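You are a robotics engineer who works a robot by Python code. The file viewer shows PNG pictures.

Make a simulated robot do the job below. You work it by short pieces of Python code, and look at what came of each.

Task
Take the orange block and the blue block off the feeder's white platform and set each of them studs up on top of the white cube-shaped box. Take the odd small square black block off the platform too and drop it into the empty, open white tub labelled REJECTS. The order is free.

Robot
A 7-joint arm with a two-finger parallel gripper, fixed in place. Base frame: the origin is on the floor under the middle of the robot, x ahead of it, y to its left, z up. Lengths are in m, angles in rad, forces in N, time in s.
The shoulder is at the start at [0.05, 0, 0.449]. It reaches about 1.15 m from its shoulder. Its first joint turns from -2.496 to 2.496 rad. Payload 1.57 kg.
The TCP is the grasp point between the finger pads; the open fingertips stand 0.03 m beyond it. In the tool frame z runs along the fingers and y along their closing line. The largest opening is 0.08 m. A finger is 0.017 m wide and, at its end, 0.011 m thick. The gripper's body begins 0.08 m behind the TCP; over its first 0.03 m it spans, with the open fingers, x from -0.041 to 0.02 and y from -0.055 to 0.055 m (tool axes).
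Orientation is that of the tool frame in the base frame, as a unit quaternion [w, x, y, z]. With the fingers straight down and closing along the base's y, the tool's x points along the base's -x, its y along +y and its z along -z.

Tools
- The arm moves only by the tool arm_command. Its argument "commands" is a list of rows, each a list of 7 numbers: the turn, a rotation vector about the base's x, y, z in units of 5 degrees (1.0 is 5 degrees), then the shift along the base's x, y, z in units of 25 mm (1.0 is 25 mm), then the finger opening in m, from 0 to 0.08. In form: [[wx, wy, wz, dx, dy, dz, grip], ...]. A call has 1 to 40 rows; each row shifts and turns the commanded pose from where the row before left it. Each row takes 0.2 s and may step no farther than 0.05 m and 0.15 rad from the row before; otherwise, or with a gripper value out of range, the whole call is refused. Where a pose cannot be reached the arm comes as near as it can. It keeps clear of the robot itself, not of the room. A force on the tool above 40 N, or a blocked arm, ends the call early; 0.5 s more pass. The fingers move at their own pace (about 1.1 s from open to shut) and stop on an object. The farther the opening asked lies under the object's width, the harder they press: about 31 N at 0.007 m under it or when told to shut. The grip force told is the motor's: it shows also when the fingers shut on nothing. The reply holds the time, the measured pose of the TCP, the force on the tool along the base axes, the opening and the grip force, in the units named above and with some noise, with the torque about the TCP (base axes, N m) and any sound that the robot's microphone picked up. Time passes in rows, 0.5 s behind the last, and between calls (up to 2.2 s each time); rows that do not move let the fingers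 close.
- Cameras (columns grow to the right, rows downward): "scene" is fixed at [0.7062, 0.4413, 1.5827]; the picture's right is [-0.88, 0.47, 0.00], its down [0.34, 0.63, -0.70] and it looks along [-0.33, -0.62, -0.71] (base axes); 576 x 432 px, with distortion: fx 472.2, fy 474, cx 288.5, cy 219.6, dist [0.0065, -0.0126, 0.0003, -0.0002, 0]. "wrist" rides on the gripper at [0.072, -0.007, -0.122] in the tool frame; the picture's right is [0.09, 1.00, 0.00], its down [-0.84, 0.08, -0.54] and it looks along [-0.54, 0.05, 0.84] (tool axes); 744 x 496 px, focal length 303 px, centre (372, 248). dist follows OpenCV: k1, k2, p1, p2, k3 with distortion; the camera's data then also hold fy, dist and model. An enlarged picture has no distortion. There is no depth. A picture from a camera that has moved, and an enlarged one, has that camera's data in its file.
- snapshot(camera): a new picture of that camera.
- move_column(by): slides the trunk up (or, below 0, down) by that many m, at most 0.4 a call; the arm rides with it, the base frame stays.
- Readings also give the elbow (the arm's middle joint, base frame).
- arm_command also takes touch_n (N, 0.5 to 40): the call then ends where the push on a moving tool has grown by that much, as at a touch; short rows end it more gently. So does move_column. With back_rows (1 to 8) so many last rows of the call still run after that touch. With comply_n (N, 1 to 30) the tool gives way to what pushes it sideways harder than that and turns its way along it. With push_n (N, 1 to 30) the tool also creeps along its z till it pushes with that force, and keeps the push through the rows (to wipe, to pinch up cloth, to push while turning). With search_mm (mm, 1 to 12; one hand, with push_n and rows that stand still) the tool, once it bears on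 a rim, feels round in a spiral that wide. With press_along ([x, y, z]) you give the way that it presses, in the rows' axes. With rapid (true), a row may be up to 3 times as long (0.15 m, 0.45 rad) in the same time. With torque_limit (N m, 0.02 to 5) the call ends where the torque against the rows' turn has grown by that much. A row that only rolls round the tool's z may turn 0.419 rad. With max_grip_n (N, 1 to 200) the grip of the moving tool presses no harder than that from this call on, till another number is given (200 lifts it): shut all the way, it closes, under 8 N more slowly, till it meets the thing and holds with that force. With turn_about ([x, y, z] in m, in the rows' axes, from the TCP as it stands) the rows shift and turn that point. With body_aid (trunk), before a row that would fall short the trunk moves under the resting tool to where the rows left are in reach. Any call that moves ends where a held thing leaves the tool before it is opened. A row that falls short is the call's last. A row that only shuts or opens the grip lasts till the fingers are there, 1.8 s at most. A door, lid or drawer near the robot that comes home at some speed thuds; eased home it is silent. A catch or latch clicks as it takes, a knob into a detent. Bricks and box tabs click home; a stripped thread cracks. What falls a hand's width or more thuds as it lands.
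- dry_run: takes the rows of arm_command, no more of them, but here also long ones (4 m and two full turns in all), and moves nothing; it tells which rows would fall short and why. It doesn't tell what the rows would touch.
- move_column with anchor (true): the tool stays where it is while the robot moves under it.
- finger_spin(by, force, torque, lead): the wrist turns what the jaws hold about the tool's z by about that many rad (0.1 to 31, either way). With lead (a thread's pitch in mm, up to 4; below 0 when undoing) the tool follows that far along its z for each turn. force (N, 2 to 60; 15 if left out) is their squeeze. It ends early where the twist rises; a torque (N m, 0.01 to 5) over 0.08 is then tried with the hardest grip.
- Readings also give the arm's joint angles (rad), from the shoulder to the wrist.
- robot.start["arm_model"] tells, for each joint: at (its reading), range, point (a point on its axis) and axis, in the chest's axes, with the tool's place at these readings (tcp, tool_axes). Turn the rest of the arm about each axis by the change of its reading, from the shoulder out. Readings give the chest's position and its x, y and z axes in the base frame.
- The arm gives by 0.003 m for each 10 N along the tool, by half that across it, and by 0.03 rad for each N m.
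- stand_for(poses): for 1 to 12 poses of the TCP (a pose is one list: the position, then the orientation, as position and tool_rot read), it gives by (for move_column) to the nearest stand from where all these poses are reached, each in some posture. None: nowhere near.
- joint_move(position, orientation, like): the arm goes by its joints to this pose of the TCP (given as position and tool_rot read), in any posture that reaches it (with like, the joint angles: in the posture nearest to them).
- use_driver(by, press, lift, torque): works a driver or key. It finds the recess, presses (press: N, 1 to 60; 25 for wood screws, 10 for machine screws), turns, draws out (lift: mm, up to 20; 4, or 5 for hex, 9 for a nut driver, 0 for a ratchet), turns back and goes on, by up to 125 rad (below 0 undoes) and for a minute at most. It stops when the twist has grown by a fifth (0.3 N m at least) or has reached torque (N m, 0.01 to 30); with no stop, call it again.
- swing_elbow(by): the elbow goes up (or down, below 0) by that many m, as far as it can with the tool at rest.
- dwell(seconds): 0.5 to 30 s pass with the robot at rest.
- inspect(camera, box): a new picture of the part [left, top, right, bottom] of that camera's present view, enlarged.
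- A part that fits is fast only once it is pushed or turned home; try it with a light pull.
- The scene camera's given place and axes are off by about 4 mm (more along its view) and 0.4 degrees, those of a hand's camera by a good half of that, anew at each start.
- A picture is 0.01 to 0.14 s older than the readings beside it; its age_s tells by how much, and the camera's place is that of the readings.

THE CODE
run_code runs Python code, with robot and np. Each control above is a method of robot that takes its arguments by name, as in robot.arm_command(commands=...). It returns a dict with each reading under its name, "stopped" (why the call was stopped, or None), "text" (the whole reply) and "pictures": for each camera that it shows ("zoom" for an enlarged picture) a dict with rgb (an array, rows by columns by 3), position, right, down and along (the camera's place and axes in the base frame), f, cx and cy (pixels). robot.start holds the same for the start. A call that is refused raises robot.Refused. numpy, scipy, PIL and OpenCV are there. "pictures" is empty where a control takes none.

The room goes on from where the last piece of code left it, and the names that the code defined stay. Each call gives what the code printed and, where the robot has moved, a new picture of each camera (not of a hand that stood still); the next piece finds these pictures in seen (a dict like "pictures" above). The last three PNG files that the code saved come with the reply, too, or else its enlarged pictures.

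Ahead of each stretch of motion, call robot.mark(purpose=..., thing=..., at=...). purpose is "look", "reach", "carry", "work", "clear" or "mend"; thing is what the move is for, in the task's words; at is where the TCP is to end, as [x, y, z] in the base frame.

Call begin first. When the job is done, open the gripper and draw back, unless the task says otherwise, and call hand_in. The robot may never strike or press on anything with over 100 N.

Request:
begin()

```text
The code runs in /workdir/runs/start0.
t: 0.0
position: [0.1416, -0.3327, 0.7376]
tool_rot: [0.001, 0.0, 1.0, 0.001]
force: [-0.6, -0.2, 0.1]
ft_torque: [-0.01, 0.0, -0.01]
finger_gap: 0.0801
grasp_force: 0.0
joint angles: [0.897, -0.052, 0.283, 0.393, -0.564, 0.576, -0.897]
elbow: [-0.0035, -0.1478, 1.0179]
trunk travel left (down, up): [-0.169, 0.041]
chest position: [0.0003, -0.0003, 0.5345]
chest axes: [[1.0, 0.0, 0.0007], [0.0, 1.0, 0.0002], [-0.0007, -0.0002, 1.0]]
at 0 s; pictures: scene, wrist
```

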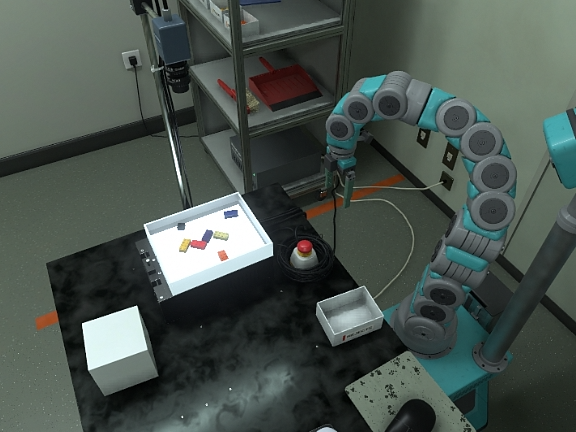

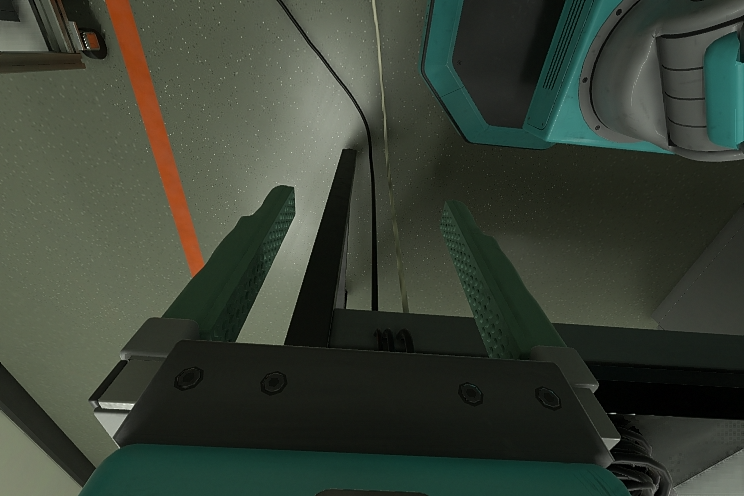

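```python
print(robot.start.keys())
print(robot.start['arm_model'])
print({k:v for k,v in robot.start['pictures']['scene'].items() if k!='rgb'})
print({k:v for k,v in robot.start['pictures']['wrist'].items() if k!='rgb'})
z1=robot.inspect(camera='scene', box=[130,180,290,310])
z2=robot.inspect(camera='scene', box=[165,200,255,268])
z3=robot.inspect(camera='scene', box=[300,270,400,355])
print(z1['text'])
```

```text
dict_keys(['stopped', 'text', 't', 'position', 'tool_rot', 'force', 'ft_torque', 'finger_gap', 'grasp_force', 'joint angles', 'elbow', 'trunk travel left (down, up)', 'chest position', 'chest axes', 'pictures', 'arm_model'])
{'at': [0.89797, -0.05306, 0.28239, 0.39305, -0.56409, 0.57648, -0.89623], 'range': [[-2.46091, 2.46091], [-0.41888, 0.64577], [-0.62832, 0.62832], [-0.29671, 0.64577], [-2.86234, 2.86234], [-0.68068, 0.68068], [-3.00197, 3.00197]], 'point': [[0.0503, 0.0001, -0.0848], [0.0434, 0.0091, 0.1437], [0.0138, 0.0142, 0.283], [-0.0057, -0.1474, 0.4868], [0.0387, -0.2029, 0.4981], [0.1431, -0.3336, 0.4184], [0.1431, -0.3336, 0.3584]], 'axis': [[-0.0007, -0.0002, -1.0], [2.3461, 1.8697, -0.0021], [1.2309, -1.5442, 0.3169], [2.4318, 2.372, 2.1119], [0.6162, -0.7717, 0.1571], [2.3443, 1.872, 0.0001], [-0.0006, 0.0008, -1.0]], 'slides': [False, False, False, False, False, False, False], 'tcp': [0.143, -0.3335, 0.2034], 'tool_axes': [[-1.0, 0.0007, 0.0006], [0.0007, 1.0, 0.0008], [-0.0006, 0.0008, -1.0]]}
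{'position': array([0.7062, 0.4413, 1.5827]), 'right': array([-0.8806,  0.4738,  0.    ]), 'down': array([ 0.338 ,  0.6283, -0.7007]), 'along': array([-0.332 , -0.6171, -0.7134]), 'f': 472.2, 'cx': 288.5, 'cy': 219.6, 'fy': 474.0, 'dist': array([ 0.0065, -0.0126,  0.0003, -0.0002,  0.    ]), 'model': 'radial', 'age_s': 0.113}
{'position': array([ 0.0679, -0.3403,  0.8602]), 'right': array([-0.0887,  0.996 ,  0.0019]), 'down': array([0.8368, 0.0734, 0.5425]), 'along': array([ 0.5403,  0.0497, -0.84  ]), 'f': 303.0, 'cx': 372.0, 'cy': 248.0, 'age_s': 0.12}
3.36 times; it has an f, cx and cy of its own
at 0 s; pictures: 002_zoom.png, 003_zoom.png, 004_zoom.png
```

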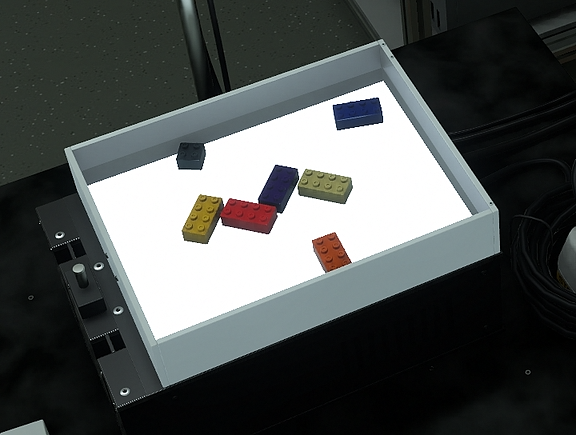

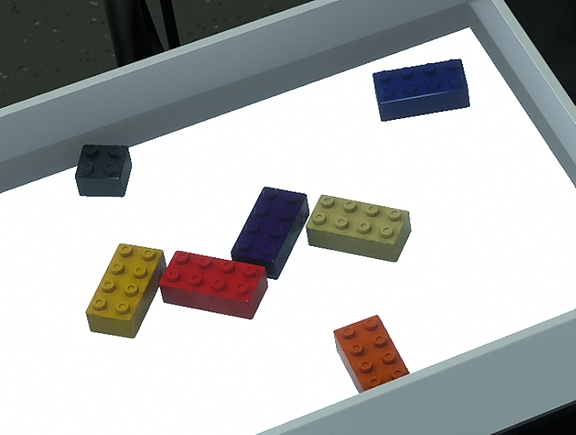

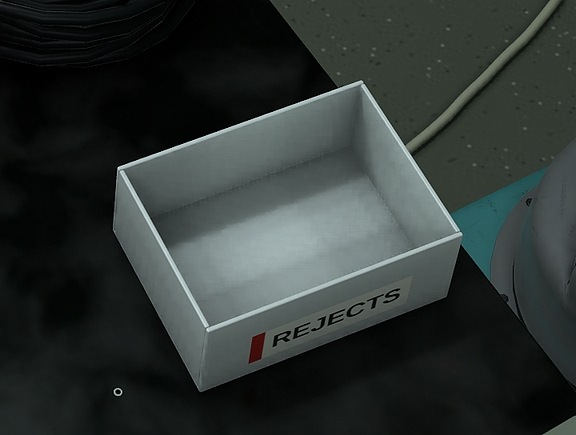

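```python
from PIL import Image
import cv2
sc=robot.snapshot(camera='scene')['pictures']['scene']
Image.fromarray(sc['rgb']).resize((1728,1296),Image.LANCZOS).save('scene_big.png')
z4=robot.inspect(camera='scene', box=[60,290,200,400])
z5=robot.inspect(camera='scene', box=[100,0,380,220])
Image.fromarray(z4['pictures']['zoom']['rgb']).save('z4.png')
Image.fromarray(z5['pictures']['zoom']['rgb']).save('z5.png')
for z in (z1,z2,z3,z4): print({k:v for k,v in z['pictures']['zoom'].items() if k!='rgb'}, z['pictures']['zoom']['rgb'].shape)
```

```text
{'position': array([0.7062, 0.4413, 1.5827]), 'right': array([-0.8806,  0.4738,  0.    ]), 'down': array([ 0.338 ,  0.6283, -0.7007]), 'along': array([-0.332 , -0.6171, -0.7134]), 'f': 1588.2, 'cx': 551.7, 'cy': 132.5, 'age_s': 0.113} (435, 576, 3)
{'position': array([0.7062, 0.4413, 1.5827]), 'right': array([-0.8806,  0.4738,  0.    ]), 'down': array([ 0.338 ,  0.6283, -0.7007]), 'along': array([-0.332 , -0.6171, -0.7134]), 'f': 3025.4, 'cx': 790.5, 'cy': 125.5, 'age_s': 0.113} (435, 576, 3)
{'position': array([0.7062, 0.4413, 1.5827]), 'right': array([-0.8806,  0.4738,  0.    ]), 'down': array([ 0.338 ,  0.6283, -0.7007]), 'along': array([-0.332 , -0.6171, -0.7134]), 'f': 2427.8, 'cx': -28.1, 'cy': -258.0, 'age_s': 0.113} (435, 576, 3)
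{'position': array([0.7062, 0.4413, 1.5827]), 'right': array([-0.8806,  0.4738,  0.    ]), 'down': array([ 0.338 ,  0.6283, -0.7007]), 'along': array([-0.332 , -0.6171, -0.7134]), 'f': 1877.0, 'cx': 917.0, 'cy': -278.3, 'age_s': 0.113} (435, 576, 3)
at 0 s; pictures: scene_big.png, z4.png, z5.png
```

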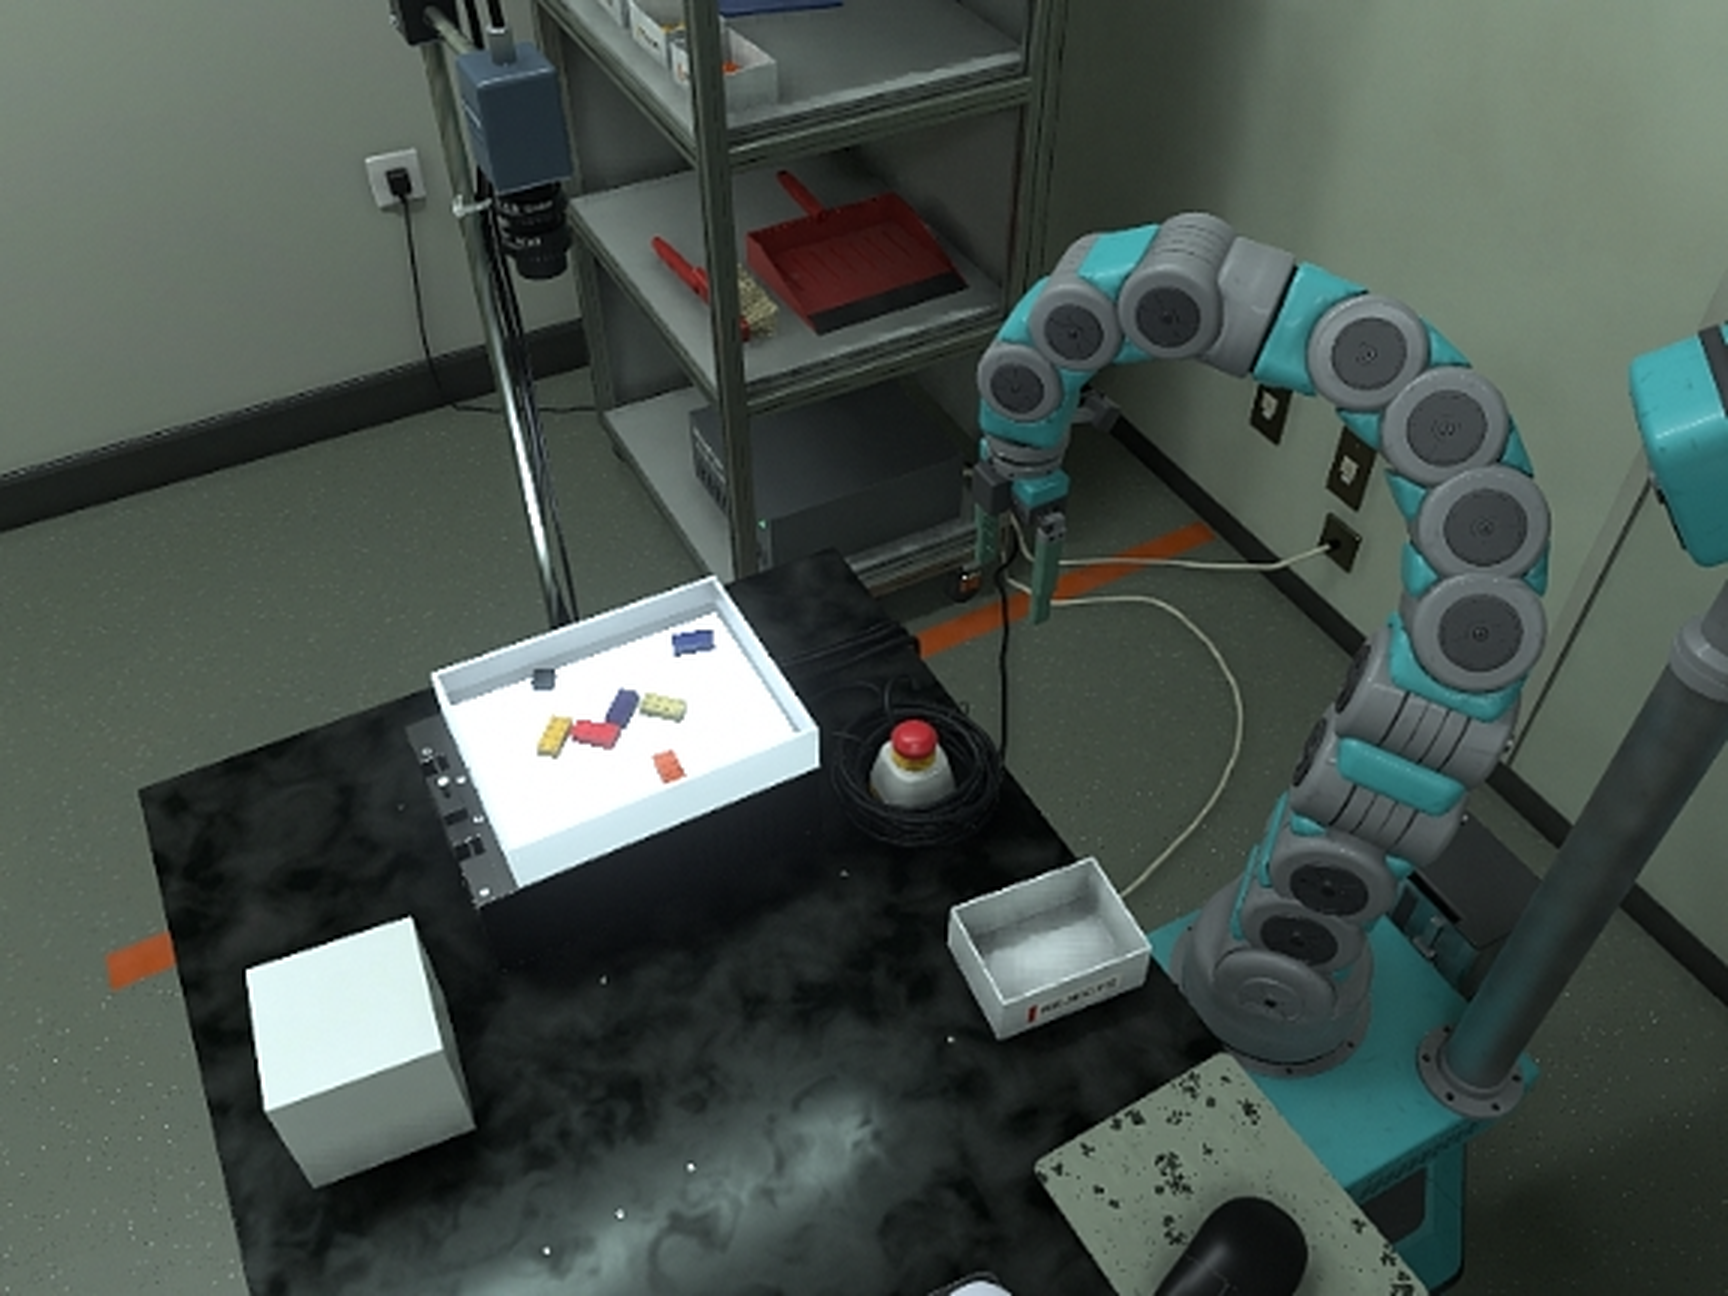

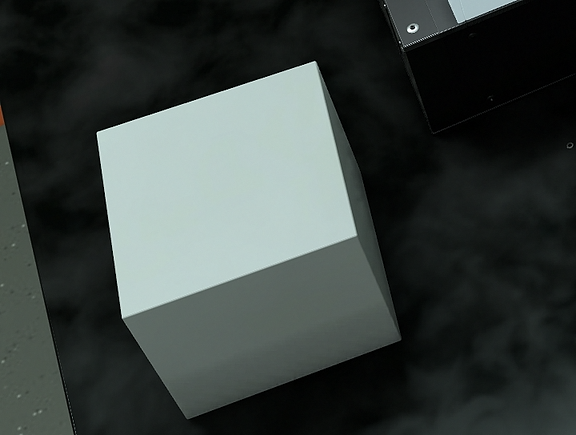

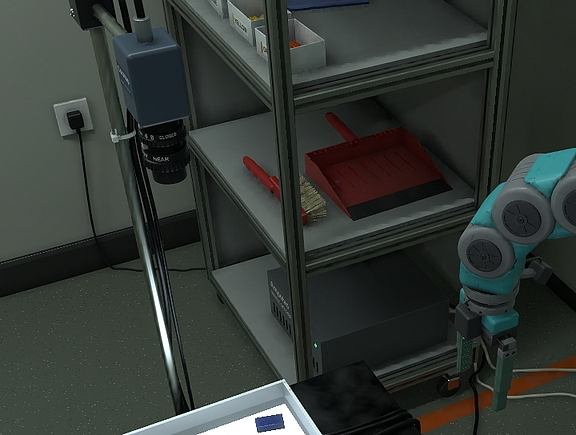

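```python
def ray(p,u,v):
    fy=p.get('fy',p['f'])
    x=(u-p['cx'])/p['f']; y=(v-p['cy'])/fy
    if 'dist' in p:
        K=np.array([[p['f'],0,p['cx']],[0,fy,p['cy']],[0,0,1]])
        x,y=cv2.undistortPoints(np.array([[[u,v]]],float),K,np.array(p['dist']))[0,0]
    d=np.array(p['along'])+x*np.array(p['right'])+y*np.array(p['down'])
    return np.array(p['position']),d/np.linalg.norm(d)
def onz(p,u,v,z):
    o,d=ray(p,u,v); return o+d*(z-o[2])/d[2]
def proj(p,X):
    X=np.atleast_2d(X)-p['position']
    zc=X@p['along']
    return np.c_[p['cx']+p['f']*(X@p['right'])/zc, p['cy']+p.get('fy',p['f'])*(X@p['down'])/zc]
def tri(rs):
    A=np.zeros((3,3));b=np.zeros(3)
    for o,d in rs:
        M=np.eye(3)-np.outer(d,d);A+=M;b+=M@o
    X=np.linalg.solve(A,b)
    return X,[np.linalg.norm(np.cross(X-o,d)) for o,d in rs]
np.set_printoptions(precision=4,suppress=True)
Z1,Z2,Z3,Z4,Z5=[z['pictures']['zoom'] for z in (z1,z2,z3,z4,z5)]
w0=robot.start['pictures']['wrist']
for z in (0.66,0.68,0.70,0.72):
    print(z,'edge wrist',onz(w0,335,309,z),onz(w0,740,334,z),'scene',onz(sc,278,182.5,z),onz(sc,383,318,z),onz(sc,46,263.5,z))
for z in (0.77,0.78,0.79,0.80,0.81,0.82):
    P=[onz(Z4,*q,z) for q in [(97,132),(316,61),(356,236),(122,318)]]
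    print(z,'box',P,[np.linalg.norm(P[i]-P[i-1]).round(4) for i in range(4)])
    o,d=ray(Z4,189,418); t=((P[3]-o)[:2]@d[:2])/(d[:2]@d[:2]); print('   bottom',o+t*d)
    o,d=ray(Z4,401,340); t=((P[2]-o)[:2]@d[:2])/(d[:2]@d[:2]); print('   bottom',o+t*d)
    print('   tan studs', np.linalg.norm(onz(Z2,327,202,z)-onz(Z2,394,215,z)), 'yellow',np.linalg.norm(onz(Z2,126,250,z)-onz(Z2,99,305,z)))
zb=robot.inspect(camera='scene', box=[215,202,247,226])
zo=robot.inspect(camera='scene', box=[207,244,239,268])
zk=robot.inspect(camera='scene', box=[165,214,197,238])
```

```text
0.66 edge wrist [ 0.265 -0.356  0.66 ] [0.2641 0.0346 0.66  ] scene [ 0.2314 -0.507   0.66  ] [0.2356 0.0202 0.66  ] [ 0.8852 -0.5097  0.66  ]
0.68 edge wrist [ 0.2453 -0.3544  0.68  ] [ 0.2445 -0.0029  0.68  ] scene [ 0.2417 -0.4864  0.68  ] [0.2458 0.0293 0.68  ] [ 0.8813 -0.4891  0.68  ]
0.7 edge wrist [ 0.2256 -0.3528  0.7   ] [ 0.2249 -0.0403  0.7   ] scene [ 0.252  -0.4659  0.7   ] [0.256  0.0384 0.7   ] [ 0.8774 -0.4685  0.7   ]
0.72 edge wrist [ 0.2059 -0.3513  0.72  ] [ 0.2053 -0.0778  0.72  ] scene [ 0.2623 -0.4453  0.72  ] [0.2662 0.0475 0.72  ] [ 0.8735 -0.4479  0.72  ]
0.77 box [array([ 0.8249, -0.2028,  0.77  ]), array([ 0.7169, -0.1926,  0.77  ]), array([ 0.7276, -0.0852,  0.77  ]), array([ 0.835 , -0.0954,  0.77  ])] [np.float64(0.1078), np.float64(0.1085), np.float64(0.1079), np.float64(0.1079)]
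   bottom [ 0.8338 -0.0957  0.6621]
   bottom [ 0.7271 -0.0852  0.6627]
   tan studs 0.026039943240704477 yellow 0.026942404560917607
0.78 box [array([ 0.8235, -0.1948,  0.78  ]), array([ 0.7168, -0.1848,  0.78  ]), array([ 0.7273, -0.0787,  0.78  ]), array([ 0.8334, -0.0888,  0.78  ])] [np.float64(0.1065), np.float64(0.1072), np.float64(0.1066), np.float64(0.1066)]
   bottom [ 0.8322 -0.0891  0.6734]
   bottom [ 0.7268 -0.0787  0.674 ]
   tan studs 0.025719530502416196 yellow 0.026610887339791646
0.79 box [array([ 0.822 , -0.1869,  0.79  ]), array([ 0.7166, -0.177 ,  0.79  ]), array([ 0.727 , -0.0722,  0.79  ]), array([ 0.8318, -0.0822,  0.79  ])] [np.float64(0.1051), np.float64(0.1058), np.float64(0.1053), np.float64(0.1053)]
   bottom [ 0.8307 -0.0825  0.6848]
   bottom [ 0.7266 -0.0723  0.6853]
   tan studs 0.02539911776412765 yellow 0.026279370118665372
0.8 box [array([ 0.8205, -0.179 ,  0.8   ]), array([ 0.7165, -0.1692,  0.8   ]), array([ 0.7268, -0.0658,  0.8   ]), array([ 0.8303, -0.0756,  0.8   ])] [np.float64(0.1038), np.float64(0.1045), np.float64(0.1039), np.float64(0.1039)]
   bottom [ 0.8291 -0.0759  0.6961]
   bottom [ 0.7263 -0.0658  0.6967]
   tan studs 0.025078705025839178 yellow 0.025947852897539255
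0.81 box [array([ 0.8191, -0.1711,  0.81  ]), array([ 0.7164, -0.1614,  0.81  ]), array([ 0.7265, -0.0593,  0.81  ]), array([ 0.8287, -0.069 ,  0.81  ])] [np.float64(0.1025), np.float64(0.1032), np.float64(0.1026), np.float64(0.1026)]
   bottom [ 0.8275 -0.0693  0.7074]
   bottom [ 0.726  -0.0593  0.708 ]
   tan studs 0.02475829228755059 yellow 0.025616335676413138
0.82 box [array([ 0.8176, -0.1631,  0.82  ]), array([ 0.7162, -0.1536,  0.82  ]), array([ 0.7263, -0.0528,  0.82  ]), array([ 0.8271, -0.0624,  0.82  ])] [np.float64(0.1012), np.float64(0.1018), np.float64(0.1013), np.float64(0.1013)]
   bottom [ 0.826  -0.0627  0.7187]
   bottom [ 0.7258 -0.0528  0.7193]
   tan studs 0.024437879549262232 yellow 0.025284818455287093
at 0 s; pictures: 008_zoom.png, 009_zoom.png, 010_zoom.png
```

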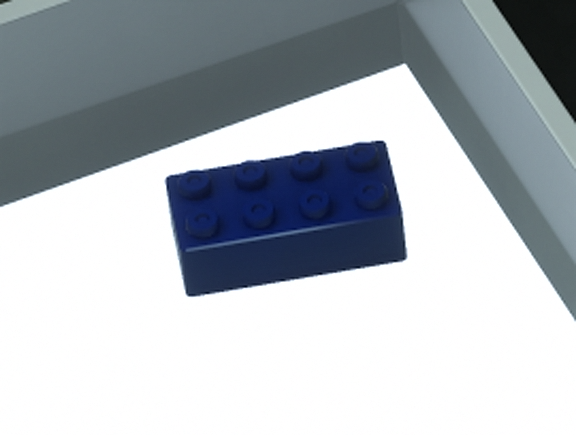

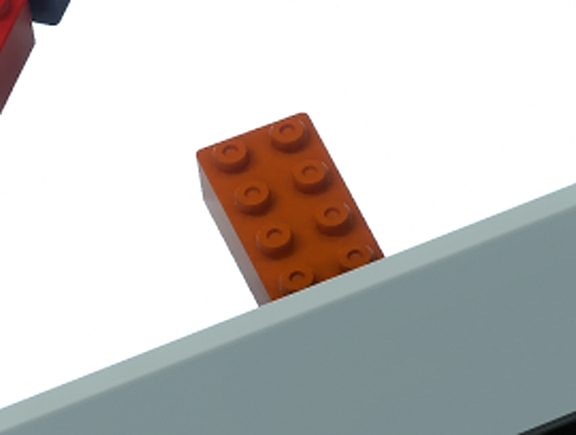

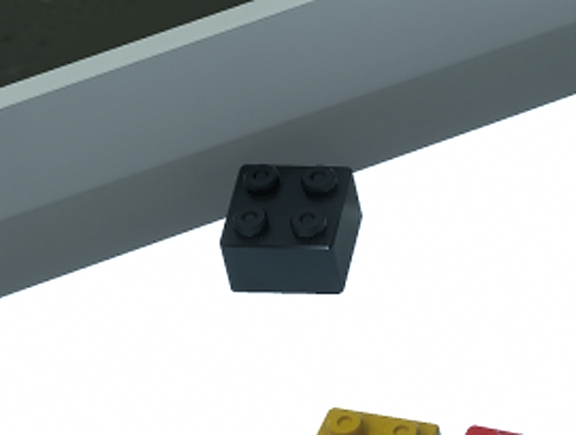

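```python
ZB,ZO,ZK=[z['pictures']['zoom'] for z in (zb,zo,zk)]
def above(p,u,v,P):
    o,d=ray(p,u,v); t=((P-o)[:2]@d[:2])/(d[:2]@d[:2]); return o+t*d
def ony(p,u,v,y):
    o,d=ray(p,u,v); return o+d*(y-o[1])/d[1]
Pb=onz(Z4,433,133,0.681); print(Pb, above(Z4,404,49,Pb))
for q in [(163,387),(158,346),(500,252),(498,208)]: print(q,ony(Z1,*q,Pb[1]))
zr=ony(Z1,158,346,Pb[1])[2]
R=[onz(Z1,*q,zr) for q in [(158,346),(498,208),(381,40),(65,149)]]
print('rim',R)
for zf in (0.78,0.79,0.80,0.81):
    print(zf,'floor corners',onz(Z1,385,81,zf),onz(Z1,88,184,zf))
    zt=zf+0.0096
    B=[onz(ZB,*q,zt) for q in [(165,177),(386,141),(403,211),(183,251)]]
    K=[onz(ZK,*q,zt) for q in [(240,165),(353,167),(334,248),(219,246)]]
    print('  blue',np.mean(B,0),[np.linalg.norm(B[i]-B[i-1]).round(4) for i in range(4)], above(ZB,188,296,B[3])[2]-zt)
    print('  black',np.mean(K,0),[np.linalg.norm(K[i]-K[i-1]).round(4) for i in range(4)])
# tub
Tb=onz(Z3,201,391,0.681); zt=above(Z3,207,329,Tb)[2]
T=[onz(Z3,*q,zt) for q in [(207,329),(461,234),(361,81),(118,168)]]; print('tub',T,np.mean(T,0))
# camera
for z in (1.1,1.15,1.2,1.25): print('lens',onz(Z5,171,175,z))
im=Z1['rgb'].astype(float); Image.fromarray((255*(im/255)**0.4).astype('uint8')).resize((1152,870)).save('g.png')
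z6=robot.inspect(camera='scene', box=[130,200,340,345]); Z6=z6['pictures']['zoom']
im=Z6['rgb'].astype(float); Image.fromarray((255*(im/255)**0.4).astype('uint8')).resize((1152,870)).save('g2.png')
```

```text
[ 0.6741 -0.1844  0.681 ] [ 0.6744 -0.1844  0.7619]
(163, 387) [ 0.6445 -0.1844  0.7657]
(158, 346) [ 0.6405 -0.1844  0.8054]
(500, 252) [ 0.4091 -0.1844  0.7636]
(498, 208) [ 0.4094 -0.1844  0.8082]
rim [array([ 0.6405, -0.1844,  0.8054]), array([ 0.4083, -0.1867,  0.8054]), array([ 0.4091, -0.373 ,  0.8054]), array([ 0.643 , -0.3739,  0.8054])]
0.78 floor corners [ 0.415  -0.3574  0.78  ] [ 0.6365 -0.3602  0.78  ]
  blue [ 0.4474 -0.3308  0.7896] [np.float64(0.0164), np.float64(0.0338), np.float64(0.0156), np.float64(0.0334)] -0.009581146226145587
  black [ 0.5661 -0.3471  0.7896] [np.float64(0.0165), np.float64(0.0168), np.float64(0.0165), np.float64(0.0169)]
0.79 floor corners [ 0.4187 -0.3474  0.79  ] [ 0.6374 -0.3503  0.79  ]
  blue [ 0.4507 -0.321   0.7996] [np.float64(0.0162), np.float64(0.0334), np.float64(0.0154), np.float64(0.033)] -0.009460339944136309
  black [ 0.5679 -0.3371  0.7996] [np.float64(0.0163), np.float64(0.0166), np.float64(0.0163), np.float64(0.0167)]
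0.8 floor corners [ 0.4223 -0.3375  0.8   ] [ 0.6382 -0.3403  0.8   ]
  blue [ 0.4539 -0.3113  0.8096] [np.float64(0.016), np.float64(0.0329), np.float64(0.0152), np.float64(0.0326)] -0.009339533662127142
  black [ 0.5697 -0.3272  0.8096] [np.float64(0.0161), np.float64(0.0164), np.float64(0.0161), np.float64(0.0165)]
0.81 floor corners [ 0.4259 -0.3275  0.81  ] [ 0.6391 -0.3303  0.81  ]
  blue [ 0.4572 -0.3016  0.8196] [np.float64(0.0158), np.float64(0.0325), np.float64(0.015), np.float64(0.0322)] -0.009218727380117975
  black [ 0.5714 -0.3172  0.8196] [np.float64(0.0159), np.float64(0.0161), np.float64(0.0159), np.float64(0.0163)]
tub [array([0.3818, 0.0359, 0.7291]), array([0.2662, 0.0478, 0.7291]), array([ 0.258 , -0.0358,  0.7291]), array([ 0.3738, -0.0469,  0.7291])] [0.32   0.0003 0.7291]
lens [ 0.4969 -0.393   1.1   ]
lens [ 0.5185 -0.3066  1.15  ]
lens [ 0.5402 -0.2202  1.2   ]
lens [ 0.5619 -0.1338  1.25  ]
at 0 s; pictures: g.png, g2.png
```

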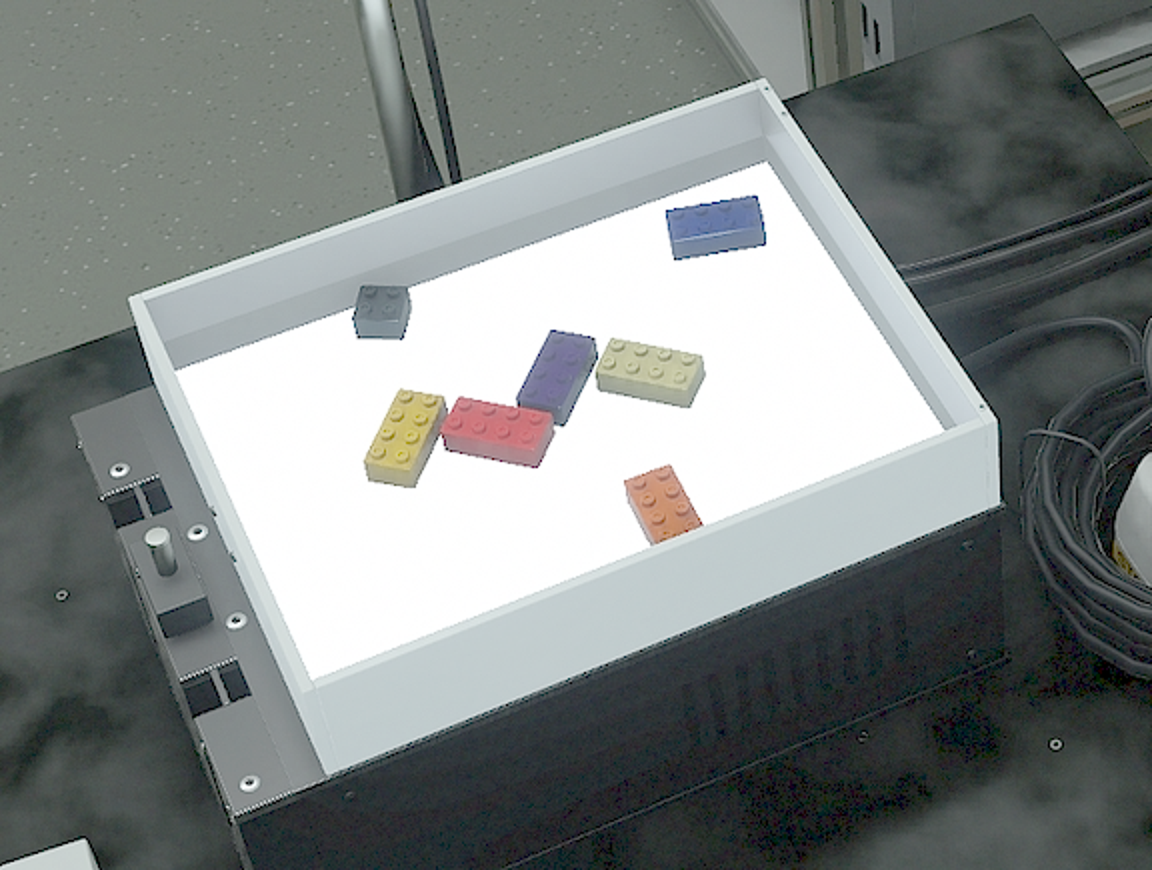

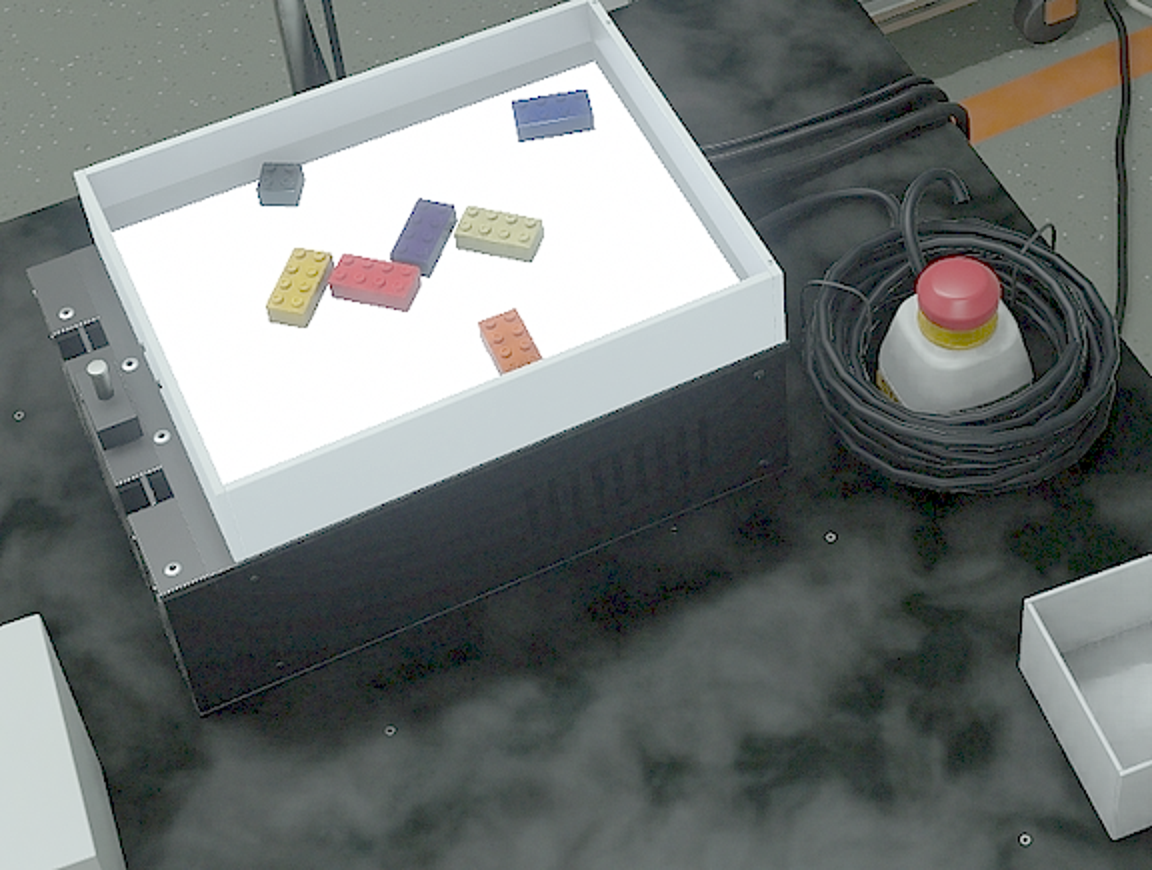

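```python
za=robot.inspect(camera='scene', box=[300,60,520,225]); ZA=za['pictures']['zoom']
zl=robot.inspect(camera='scene', box=[110,0,250,105]); ZL=zl['pictures']['zoom']
za2=robot.inspect(camera='scene', box=[330,170,576,360]); ZA2=za2['pictures']['zoom']
am=robot.start['arm_model']; ch=np.array(robot.start['chest position'])
for nm,Z in (('a.png',ZA),('a2.png',ZA2)):
    im=cv2.resize(Z['rgb'],None,fx=2,fy=2,interpolation=cv2.INTER_CUBIC)
    for i,P in enumerate(am['point']+[am['tcp']]):
        q=proj(Z,np.array(P)+ch)[0]*2
        cv2.circle(im,(int(q[0]),int(q[1])),4,(255,0,0),-1); cv2.putText(im,str(i+1),(int(q[0])+5,int(q[1])),0,0.7,(255,255,0),2)
    Image.fromarray(im).save(nm)
Image.fromarray(cv2.resize(ZL['rgb'],None,fx=2,fy=2,interpolation=cv2.INTER_CUBIC)).save('l.png')
```

```text
at 0 s; pictures: a.png, a2.png, l.png
```

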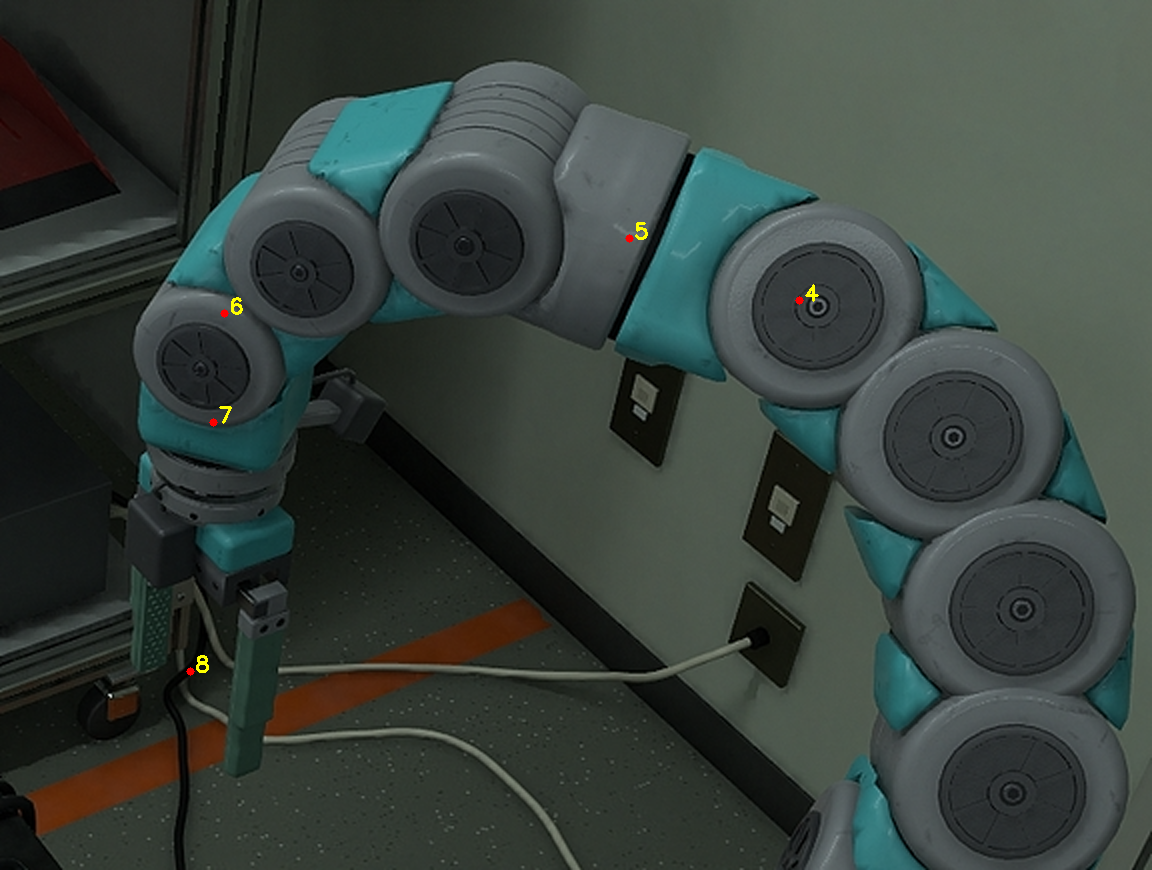

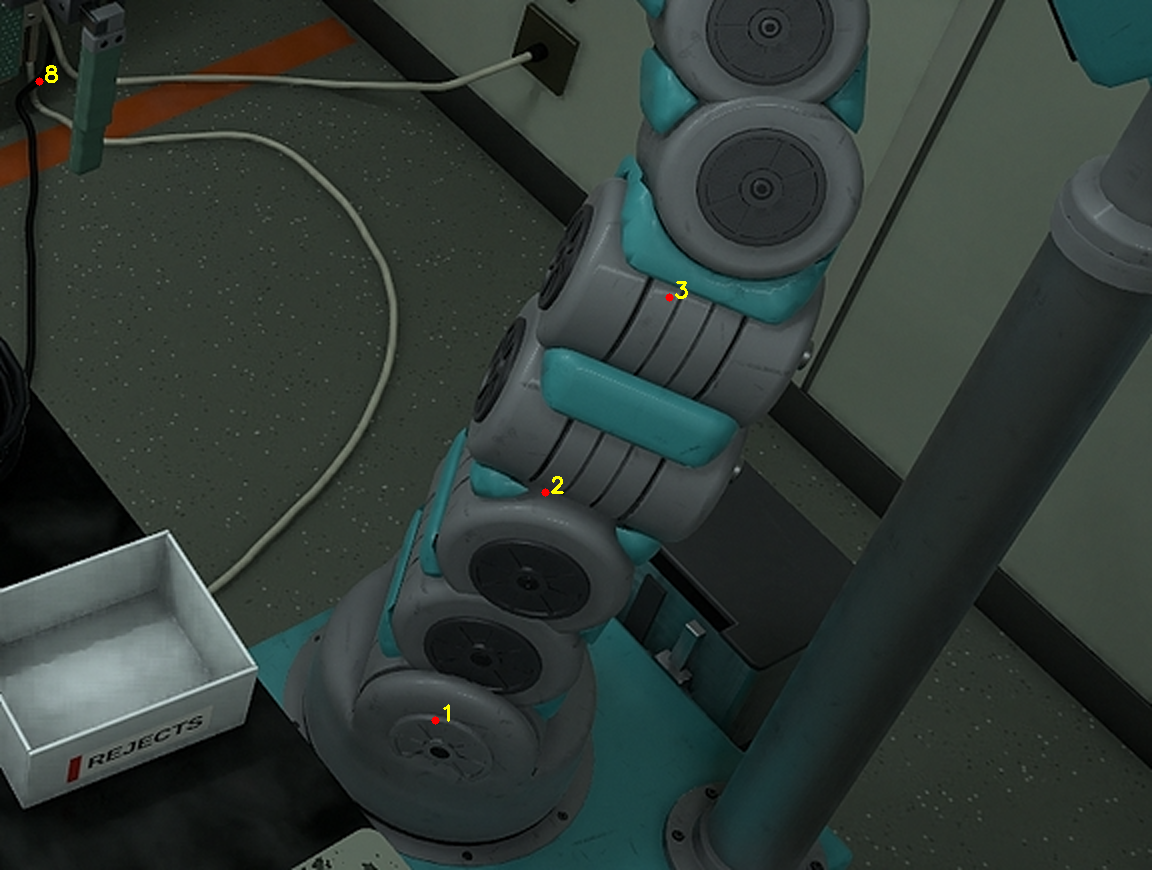

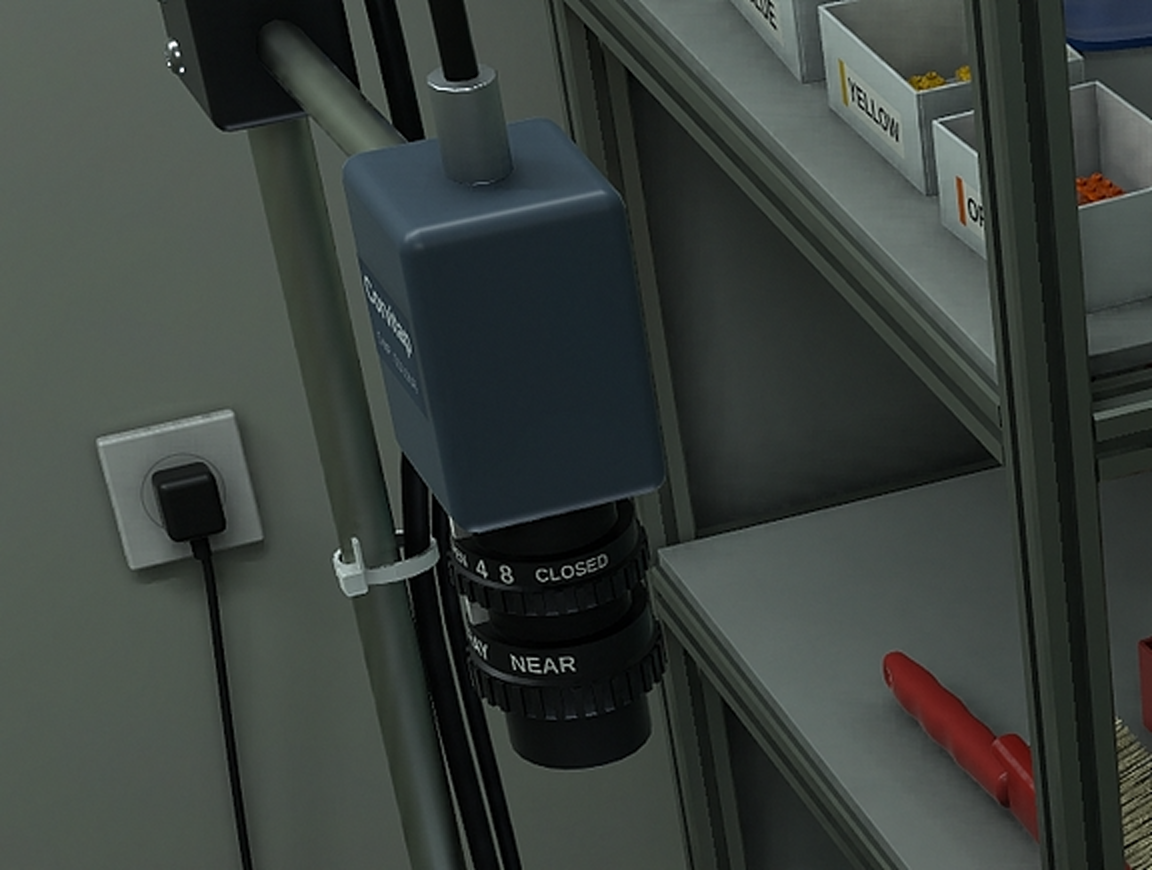

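```python
from scipy.spatial.transform import Rotation as Rot, Slerp
from scipy.optimize import least_squares
def Rx(a): return Rot.from_rotvec([a,0,0]).as_matrix()
def Ry(a): return Rot.from_rotvec([0,a,0]).as_matrix()
def Rz(a): return Rot.from_rotvec([0,0,a]).as_matrix()
def fk(q,cz=0.5345):
    p=np.array([0.0503,0,cz]); R=Rz(-q[0]); fr=[]; L=0.072
    a=Ry(q[1])
    for i in range(3): fr.append((p,R)); R=R@a; p=p+L*R[:,2]
    a=Rx(q[2])
    for i in range(2): fr.append((p,R)); R=R@a; p=p+L*R[:,2]
    a=Ry(q[3])
    for i in range(4): fr.append((p,R)); R=R@a; p=p+L*R[:,2]
    fr.append((p,R)); R=R@Rz(q[4]); p=p+0.063*R[:,2]
    a=Ry(q[5])
    for i in range(3): fr.append((p,R)); R=R@a; p=p+(L if i<2 else 0.06)*R[:,2]
    fr.append((p,R)); R=R@Rz(q[6]); p=p+0.155*R[:,2]
    return p,R,fr
p,R,fr=fk(am['at'],0); print(p,R, fr[8][0], fr[12][0])
R0=np.diag([-1.,1,-1])
def tool(yaw,tilt): return Rz(np.radians(yaw))@Ry(-np.radians(tilt))@R0
def quat(R):
    x,y,z,w=Rot.from_matrix(R).as_quat(); return [float(w),float(x),float(y),float(z)]
def fromq(q): return Rot.from_quat([q[1],q[2],q[3],q[0]]).as_matrix()
zf=0.775; zt=zf+0.0096
B=[onz(ZB,*q,zt) for q in [(165,177),(386,141),(403,211),(183,251)]]
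K=[onz(ZK,*q,zt) for q in [(240,165),(353,167),(334,248),(219,246)]]
O=[onz(ZO,*q,zt+0.0018) for q in [(229,151),(288,130),(356,255),(295,277)]]
def yawof(v): return np.degrees(np.arctan2(v[1],v[0]))
print('blue',np.mean(B,0),yawof(B[0]-B[1]+B[3]-B[2]))
print('black',np.mean(K,0),yawof(K[0]-K[1]+K[3]-K[2]),yawof(K[0]-K[3]+K[1]-K[2]))
print('orange',np.mean(O,0),yawof(O[0]-O[3]+O[1]-O[2]),np.linalg.norm(O[0]-O[3]))
print('inner', onz(Z1,381,44,0.803), onz(Z1,382.5,68.5,0.775), onz(Z1,70,151,0.803))
for z in (1.15,1.16,1.17,1.18): print(onz(ZL,290,367,z))
for tl in (0,10,15,20,25,30,35,40,45):
    out=[]
    for P in ([0.775,-0.13,0.792],[0.755,-0.13,0.792]):
        Rr=tool(-10,tl); pos=np.array(P)-0.03*Rr[:,2]
        r=robot.stand_for(poses=[list(map(float,pos))+quat(Rr)]); out.append(r['text'])
    print(tl,out)
```

```text
[ 0.1426 -0.3337  0.2033] [[-1.      0.0009  0.    ]
 [ 0.0009  1.      0.0009]
 [-0.      0.0009 -1.    ]] [-0.0061 -0.1477  0.4867] [ 0.1426 -0.3339  0.4183]
blue [ 0.4458 -0.3356  0.7846] -14.230693057253845
black [ 0.5653 -0.352   0.7846] -29.66925201529834 -119.34975288443673
orange [ 0.5138 -0.2196  0.7864] -91.45436564394338 0.025553363419300153
inner [ 0.41   -0.3716  0.803 ] [ 0.4094 -0.3755  0.775 ] [ 0.6403 -0.3729  0.803 ]
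[ 0.52   -0.3057  1.15  ]
[ 0.5243 -0.2885  1.16  ]
[ 0.5286 -0.2712  1.17  ]
[ 0.5329 -0.2539  1.18  ]
0 ['by: None', 'by: None']
10 ['by: None', 'by: None']
15 ['by: None', 'by: None']
20 ['by: None', 'by: None']
25 ['by: None', 'by: 0.0']
30 ['by: 0.0', 'by: 0.0']
35 ['by: 0.0', 'by: 0.0']
40 ['by: 0.0', 'by: 0.0']
45 ['by: 0.0', 'by: 0.0']
at 0 s; pictures: scene, wrist
```

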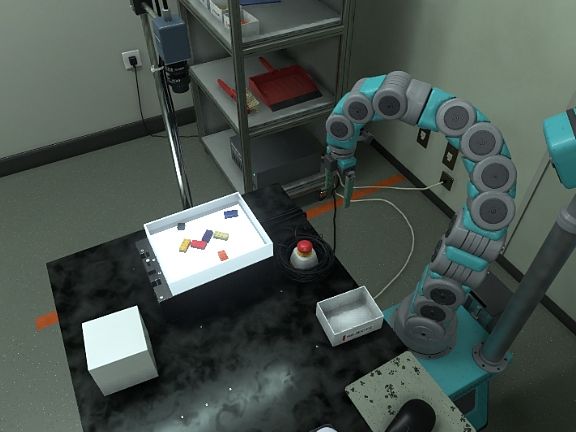

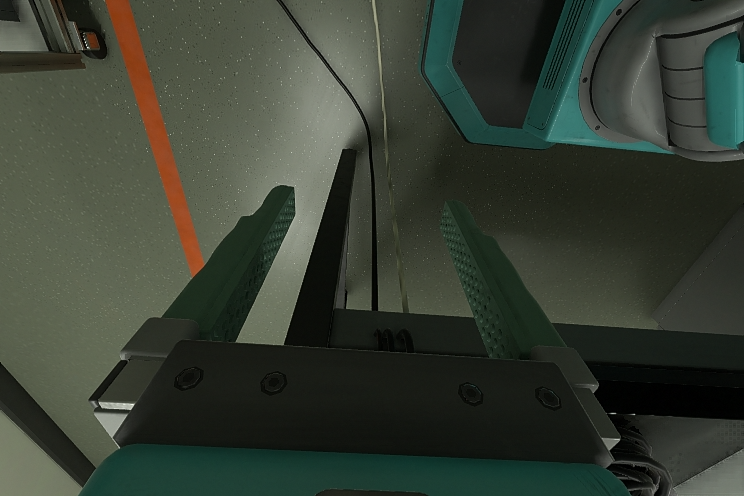

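```python
lim=np.array(am['range']); W=np.array([1,3,2,4,1,3,1.])
def ik(P,Rt,q0,cz=0.5345,q3=None,reg=1e-3):
    def f(q):
        p,R,_=fk(q,cz)
        e=np.r_[p-P,0.2*Rot.from_matrix(R@Rt.T).as_rotvec(),reg*(q-q0)*np.sqrt(W)]
        if q3 is not None: e=np.r_[e,q[2]-q3]
        return e
    s=least_squares(f,np.clip(q0,lim[:,0]+1e-4,lim[:,1]-1e-4),bounds=(lim[:,0],lim[:,1]))
    return s.x,np.linalg.norm(s.fun[:6])
LENS=np.array([0.526,-0.281,1.163])
th=np.linspace(0,2*np.pi,16,endpoint=False)
LP=np.vstack([LENS+np.c_[r*np.cos(th),r*np.sin(th),np.full(16,h)] for r,h in ((0.001,0),(0.016,0),(0.021,0.015),(0.021,0.04),(0.031,0.07))])
def lensclear(q,cz=0.5345):
    _,_,fr=fk(q,cz); best=9
    for i,r in ((7,.043),(8,.043),(9,.045),(10,.038),(11,.036),(12,.035)):
        for s in (0,0.5):
            p=fr[i][0]*(1-s)+fr[i+1][0]*s; ax=fr[i][1][:,1]
            d=LP-p; a=np.abs(d@ax); rr=np.sqrt((d**2).sum(1)-a**2)
            best=min(best,np.hypot(np.maximum(a-0.048,0),np.maximum(rr-r,0)).min())
    return best
def tcp(tip,R): return np.array(tip)-0.03*R[:,2]
def scan(name,tip,yaw,tilt):
    Rt=tool(yaw,tilt); P=tcp(tip,Rt); print(name,tip,yaw,tilt)
    for q3 in (-0.4,-0.2,0,0.2,0.4):
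        q,e=ik(P,Rt,np.array([0.5,0.1,q3,0.3,0,0.4,0]),q3=q3,reg=1e-4)
        print('   ',q.round(2),'err %.4f clear %.3f'%(e,lensclear(q)))
scan('blue up',[0.446,-0.336,0.84],-14,30)
scan('mid',[0.62,-0.24,0.84],-14,30)
scan('box',[0.76,-0.15,0.792],-12,30)
scan('box up',[0.75,-0.15,0.825],-12,30)
scan('orange',[0.514,-0.22,0.78],-91.5,30)
scan('orange up',[0.514,-0.21,0.835],-91.5,30)
scan('black',[0.565,-0.352,0.78],-119.5,0)
scan('black',[0.565,-0.352,0.78],-119.5,20)
scan('black',[0.565,-0.352,0.78],-29.5,30)
scan('black',[0.565,-0.352,0.78],-29.5,15)
scan('tub',[0.32,0,0.72],-29.5,0)
```

```text
blue up [0.446, -0.336, 0.84] -14 30
    [ 1.96 -0.08 -0.4   0.25  1.54  0.64 -0.97] err 0.0000 clear 0.160
    [ 1.34  0.01 -0.2   0.28  0.84  0.54 -0.81] err 0.0000 clear 0.157
    [ 0.91  0.03  0.    0.28  0.31  0.49 -0.62] err 0.0000 clear 0.156
    [ 0.48  0.02  0.2   0.27 -0.22  0.49 -0.4 ] err 0.0000 clear 0.158
    [-0.11 -0.06  0.4   0.23 -0.91  0.55 -0.16] err 0.0000 clear 0.164
mid [0.62, -0.24, 0.84] -14 30
    [ 1.53  0.05 -0.4   0.09  1.22  0.56 -0.26] err 0.0000 clear 0.085
    [ 0.89  0.1  -0.2   0.18  0.58  0.52 -0.27] err 0.0000 clear 0.084
    [ 0.46  0.12  0.    0.2   0.11  0.5  -0.19] err 0.0000 clear 0.081
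    [ 0.02  0.11  0.2   0.18 -0.37  0.51 -0.11] err 0.0000 clear 0.078
    [-0.61  0.06  0.4   0.09 -1.    0.56 -0.1 ] err 0.0000 clear 0.079
box [0.76, -0.15, 0.792] -12 30
    [ 1.05  0.28 -0.4  -0.08  0.52  0.59  0.26] err 0.0126 clear 0.146
    [ 0.61  0.24 -0.2   0.05  0.32  0.54  0.06] err 0.0000 clear 0.140
    [ 0.21  0.23 -0.    0.09 -0.    0.52  0.  ] err 0.0000 clear 0.142
    [-0.19  0.24  0.2   0.05 -0.32  0.54 -0.06] err 0.0000 clear 0.146
    [-0.64  0.28  0.4  -0.08 -0.53  0.59 -0.25] err 0.0126 clear 0.163
box up [0.75, -0.15, 0.825] -12 30
    [ 1.11  0.25 -0.4  -0.08  0.61  0.58  0.25] err 0.0217 clear 0.133
    [ 0.64  0.28 -0.2  -0.05  0.3   0.63  0.13] err 0.0000 clear 0.122
    [ 0.21  0.24 -0.    0.04  0.    0.58 -0.  ] err 0.0000 clear 0.125
    [-0.22  0.28  0.2  -0.05 -0.3   0.63 -0.13] err 0.0000 clear 0.131
    [-0.68  0.25  0.4  -0.08 -0.61  0.59 -0.25] err 0.0217 clear 0.147
orange [0.514, -0.22, 0.78] -91.5 30
    [ 0.91  0.04 -0.4   0.2   0.38  0.59  1.11] err 0.0000 clear 0.180
    [ 0.46  0.09 -0.2   0.25 -0.12  0.57  1.26] err 0.0000 clear 0.181
    [ 0.09  0.1  -0.    0.26 -0.53  0.58  1.4 ] err 0.0000 clear 0.182
    [-0.28  0.08  0.2   0.25 -0.95  0.62  1.5 ] err 0.0000 clear 0.182
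    [-0.75  0.02  0.4   0.22 -1.48  0.68  1.55] err 0.0019 clear 0.183
orange up [0.514, -0.21, 0.835] -91.5 30
    [ 1.11  0.05 -0.4   0.09  0.47  0.68  1.14] err 0.0015 clear 0.154
    [ 0.49  0.11 -0.2   0.17 -0.13  0.65  1.21] err 0.0000 clear 0.154
    [ 0.06  0.11 -0.    0.19 -0.57  0.65  1.3 ] err 0.0000 clear 0.156
    [-0.39  0.1   0.2   0.18 -1.03  0.68  1.36] err 0.0000 clear 0.158
    [-0.87  0.    0.39  0.19 -1.58  0.68  1.48] err 0.0288 clear 0.162
black [0.565, -0.352, 0.78] -119.5 0
    [ 1.52  0.21 -0.39 -0.03  0.78  0.68  1.68] err 0.0549 clear 0.095
    [ 1.02  0.23 -0.2   0.04  0.38  0.68  1.55] err 0.0398 clear 0.075
    [ 0.6   0.23  0.    0.06 -0.    0.68  1.49] err 0.0355 clear 0.071
    [ 0.18  0.23  0.2   0.04 -0.38  0.68  1.42] err 0.0398 clear 0.074
    [-0.32  0.21  0.39 -0.03 -0.78  0.68  1.29] err 0.0549 clear 0.088
black [0.565, -0.352, 0.78] -119.5 20
    [ 1.25  0.2  -0.4   0.01  0.33  0.68  1.59] err 0.0470 clear 0.089
    [ 0.78  0.23 -0.2   0.06 -0.07  0.68  1.52] err 0.0326 clear 0.076
    [ 0.38  0.24  0.    0.07 -0.43  0.68  1.47] err 0.0274 clear 0.073
    [-0.03  0.25  0.2   0.03 -0.79  0.68  1.38] err 0.0305 clear 0.079
    [-0.49  0.25  0.39 -0.05 -1.13  0.66  1.21] err 0.0478 clear 0.103
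black [0.565, -0.352, 0.78] -29.5 30
    [ 1.43  0.04 -0.4   0.21  1.06  0.49 -0.36] err 0.0000 clear 0.114
    [ 0.99  0.09 -0.2   0.26  0.53  0.43 -0.26] err 0.0000 clear 0.114
    [ 0.63  0.1   0.    0.27  0.06  0.41 -0.12] err 0.0000 clear 0.119
    [ 0.28  0.09  0.2   0.26 -0.41  0.43  0.03] err 0.0000 clear 0.126
    [-0.17  0.04  0.4   0.21 -0.95  0.48  0.14] err 0.0000 clear 0.133
black [0.565, -0.352, 0.78] -29.5 15
    [ 1.57  0.22 -0.4  -0.06  0.8   0.68  0.17] err 0.0104 clear 0.092
    [ 1.04  0.2  -0.2   0.08  0.42  0.63 -0.06] err 0.0000 clear 0.070
    [ 0.61  0.2   0.    0.11  0.03  0.62 -0.09] err 0.0000 clear 0.068
    [ 0.19  0.2   0.2   0.08 -0.36  0.63 -0.12] err 0.0000 clear 0.068
    [-0.34  0.22  0.4  -0.06 -0.75  0.68 -0.33] err 0.0100 clear 0.078
tub [0.32, 0, 0.72] -29.5 0
    [ 0.61 -0.15 -0.4   0.42  0.76  0.64 -0.19] err 0.0000 clear 0.345
    [ 0.28 -0.11 -0.2   0.44  0.38  0.57  0.16] err 0.0000 clear 0.334
    [ 0.   -0.1  -0.    0.45  0.    0.55  0.51] err 0.0000 clear 0.322
    [-0.28 -0.11  0.2   0.44 -0.38  0.57  0.87] err 0.0000 clear 0.312
    [-0.61 -0.15  0.4   0.42 -0.76  0.64  1.22] err 0.0000 clear 0.302
at 0 s; pictures: none, as the robot has not moved
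```

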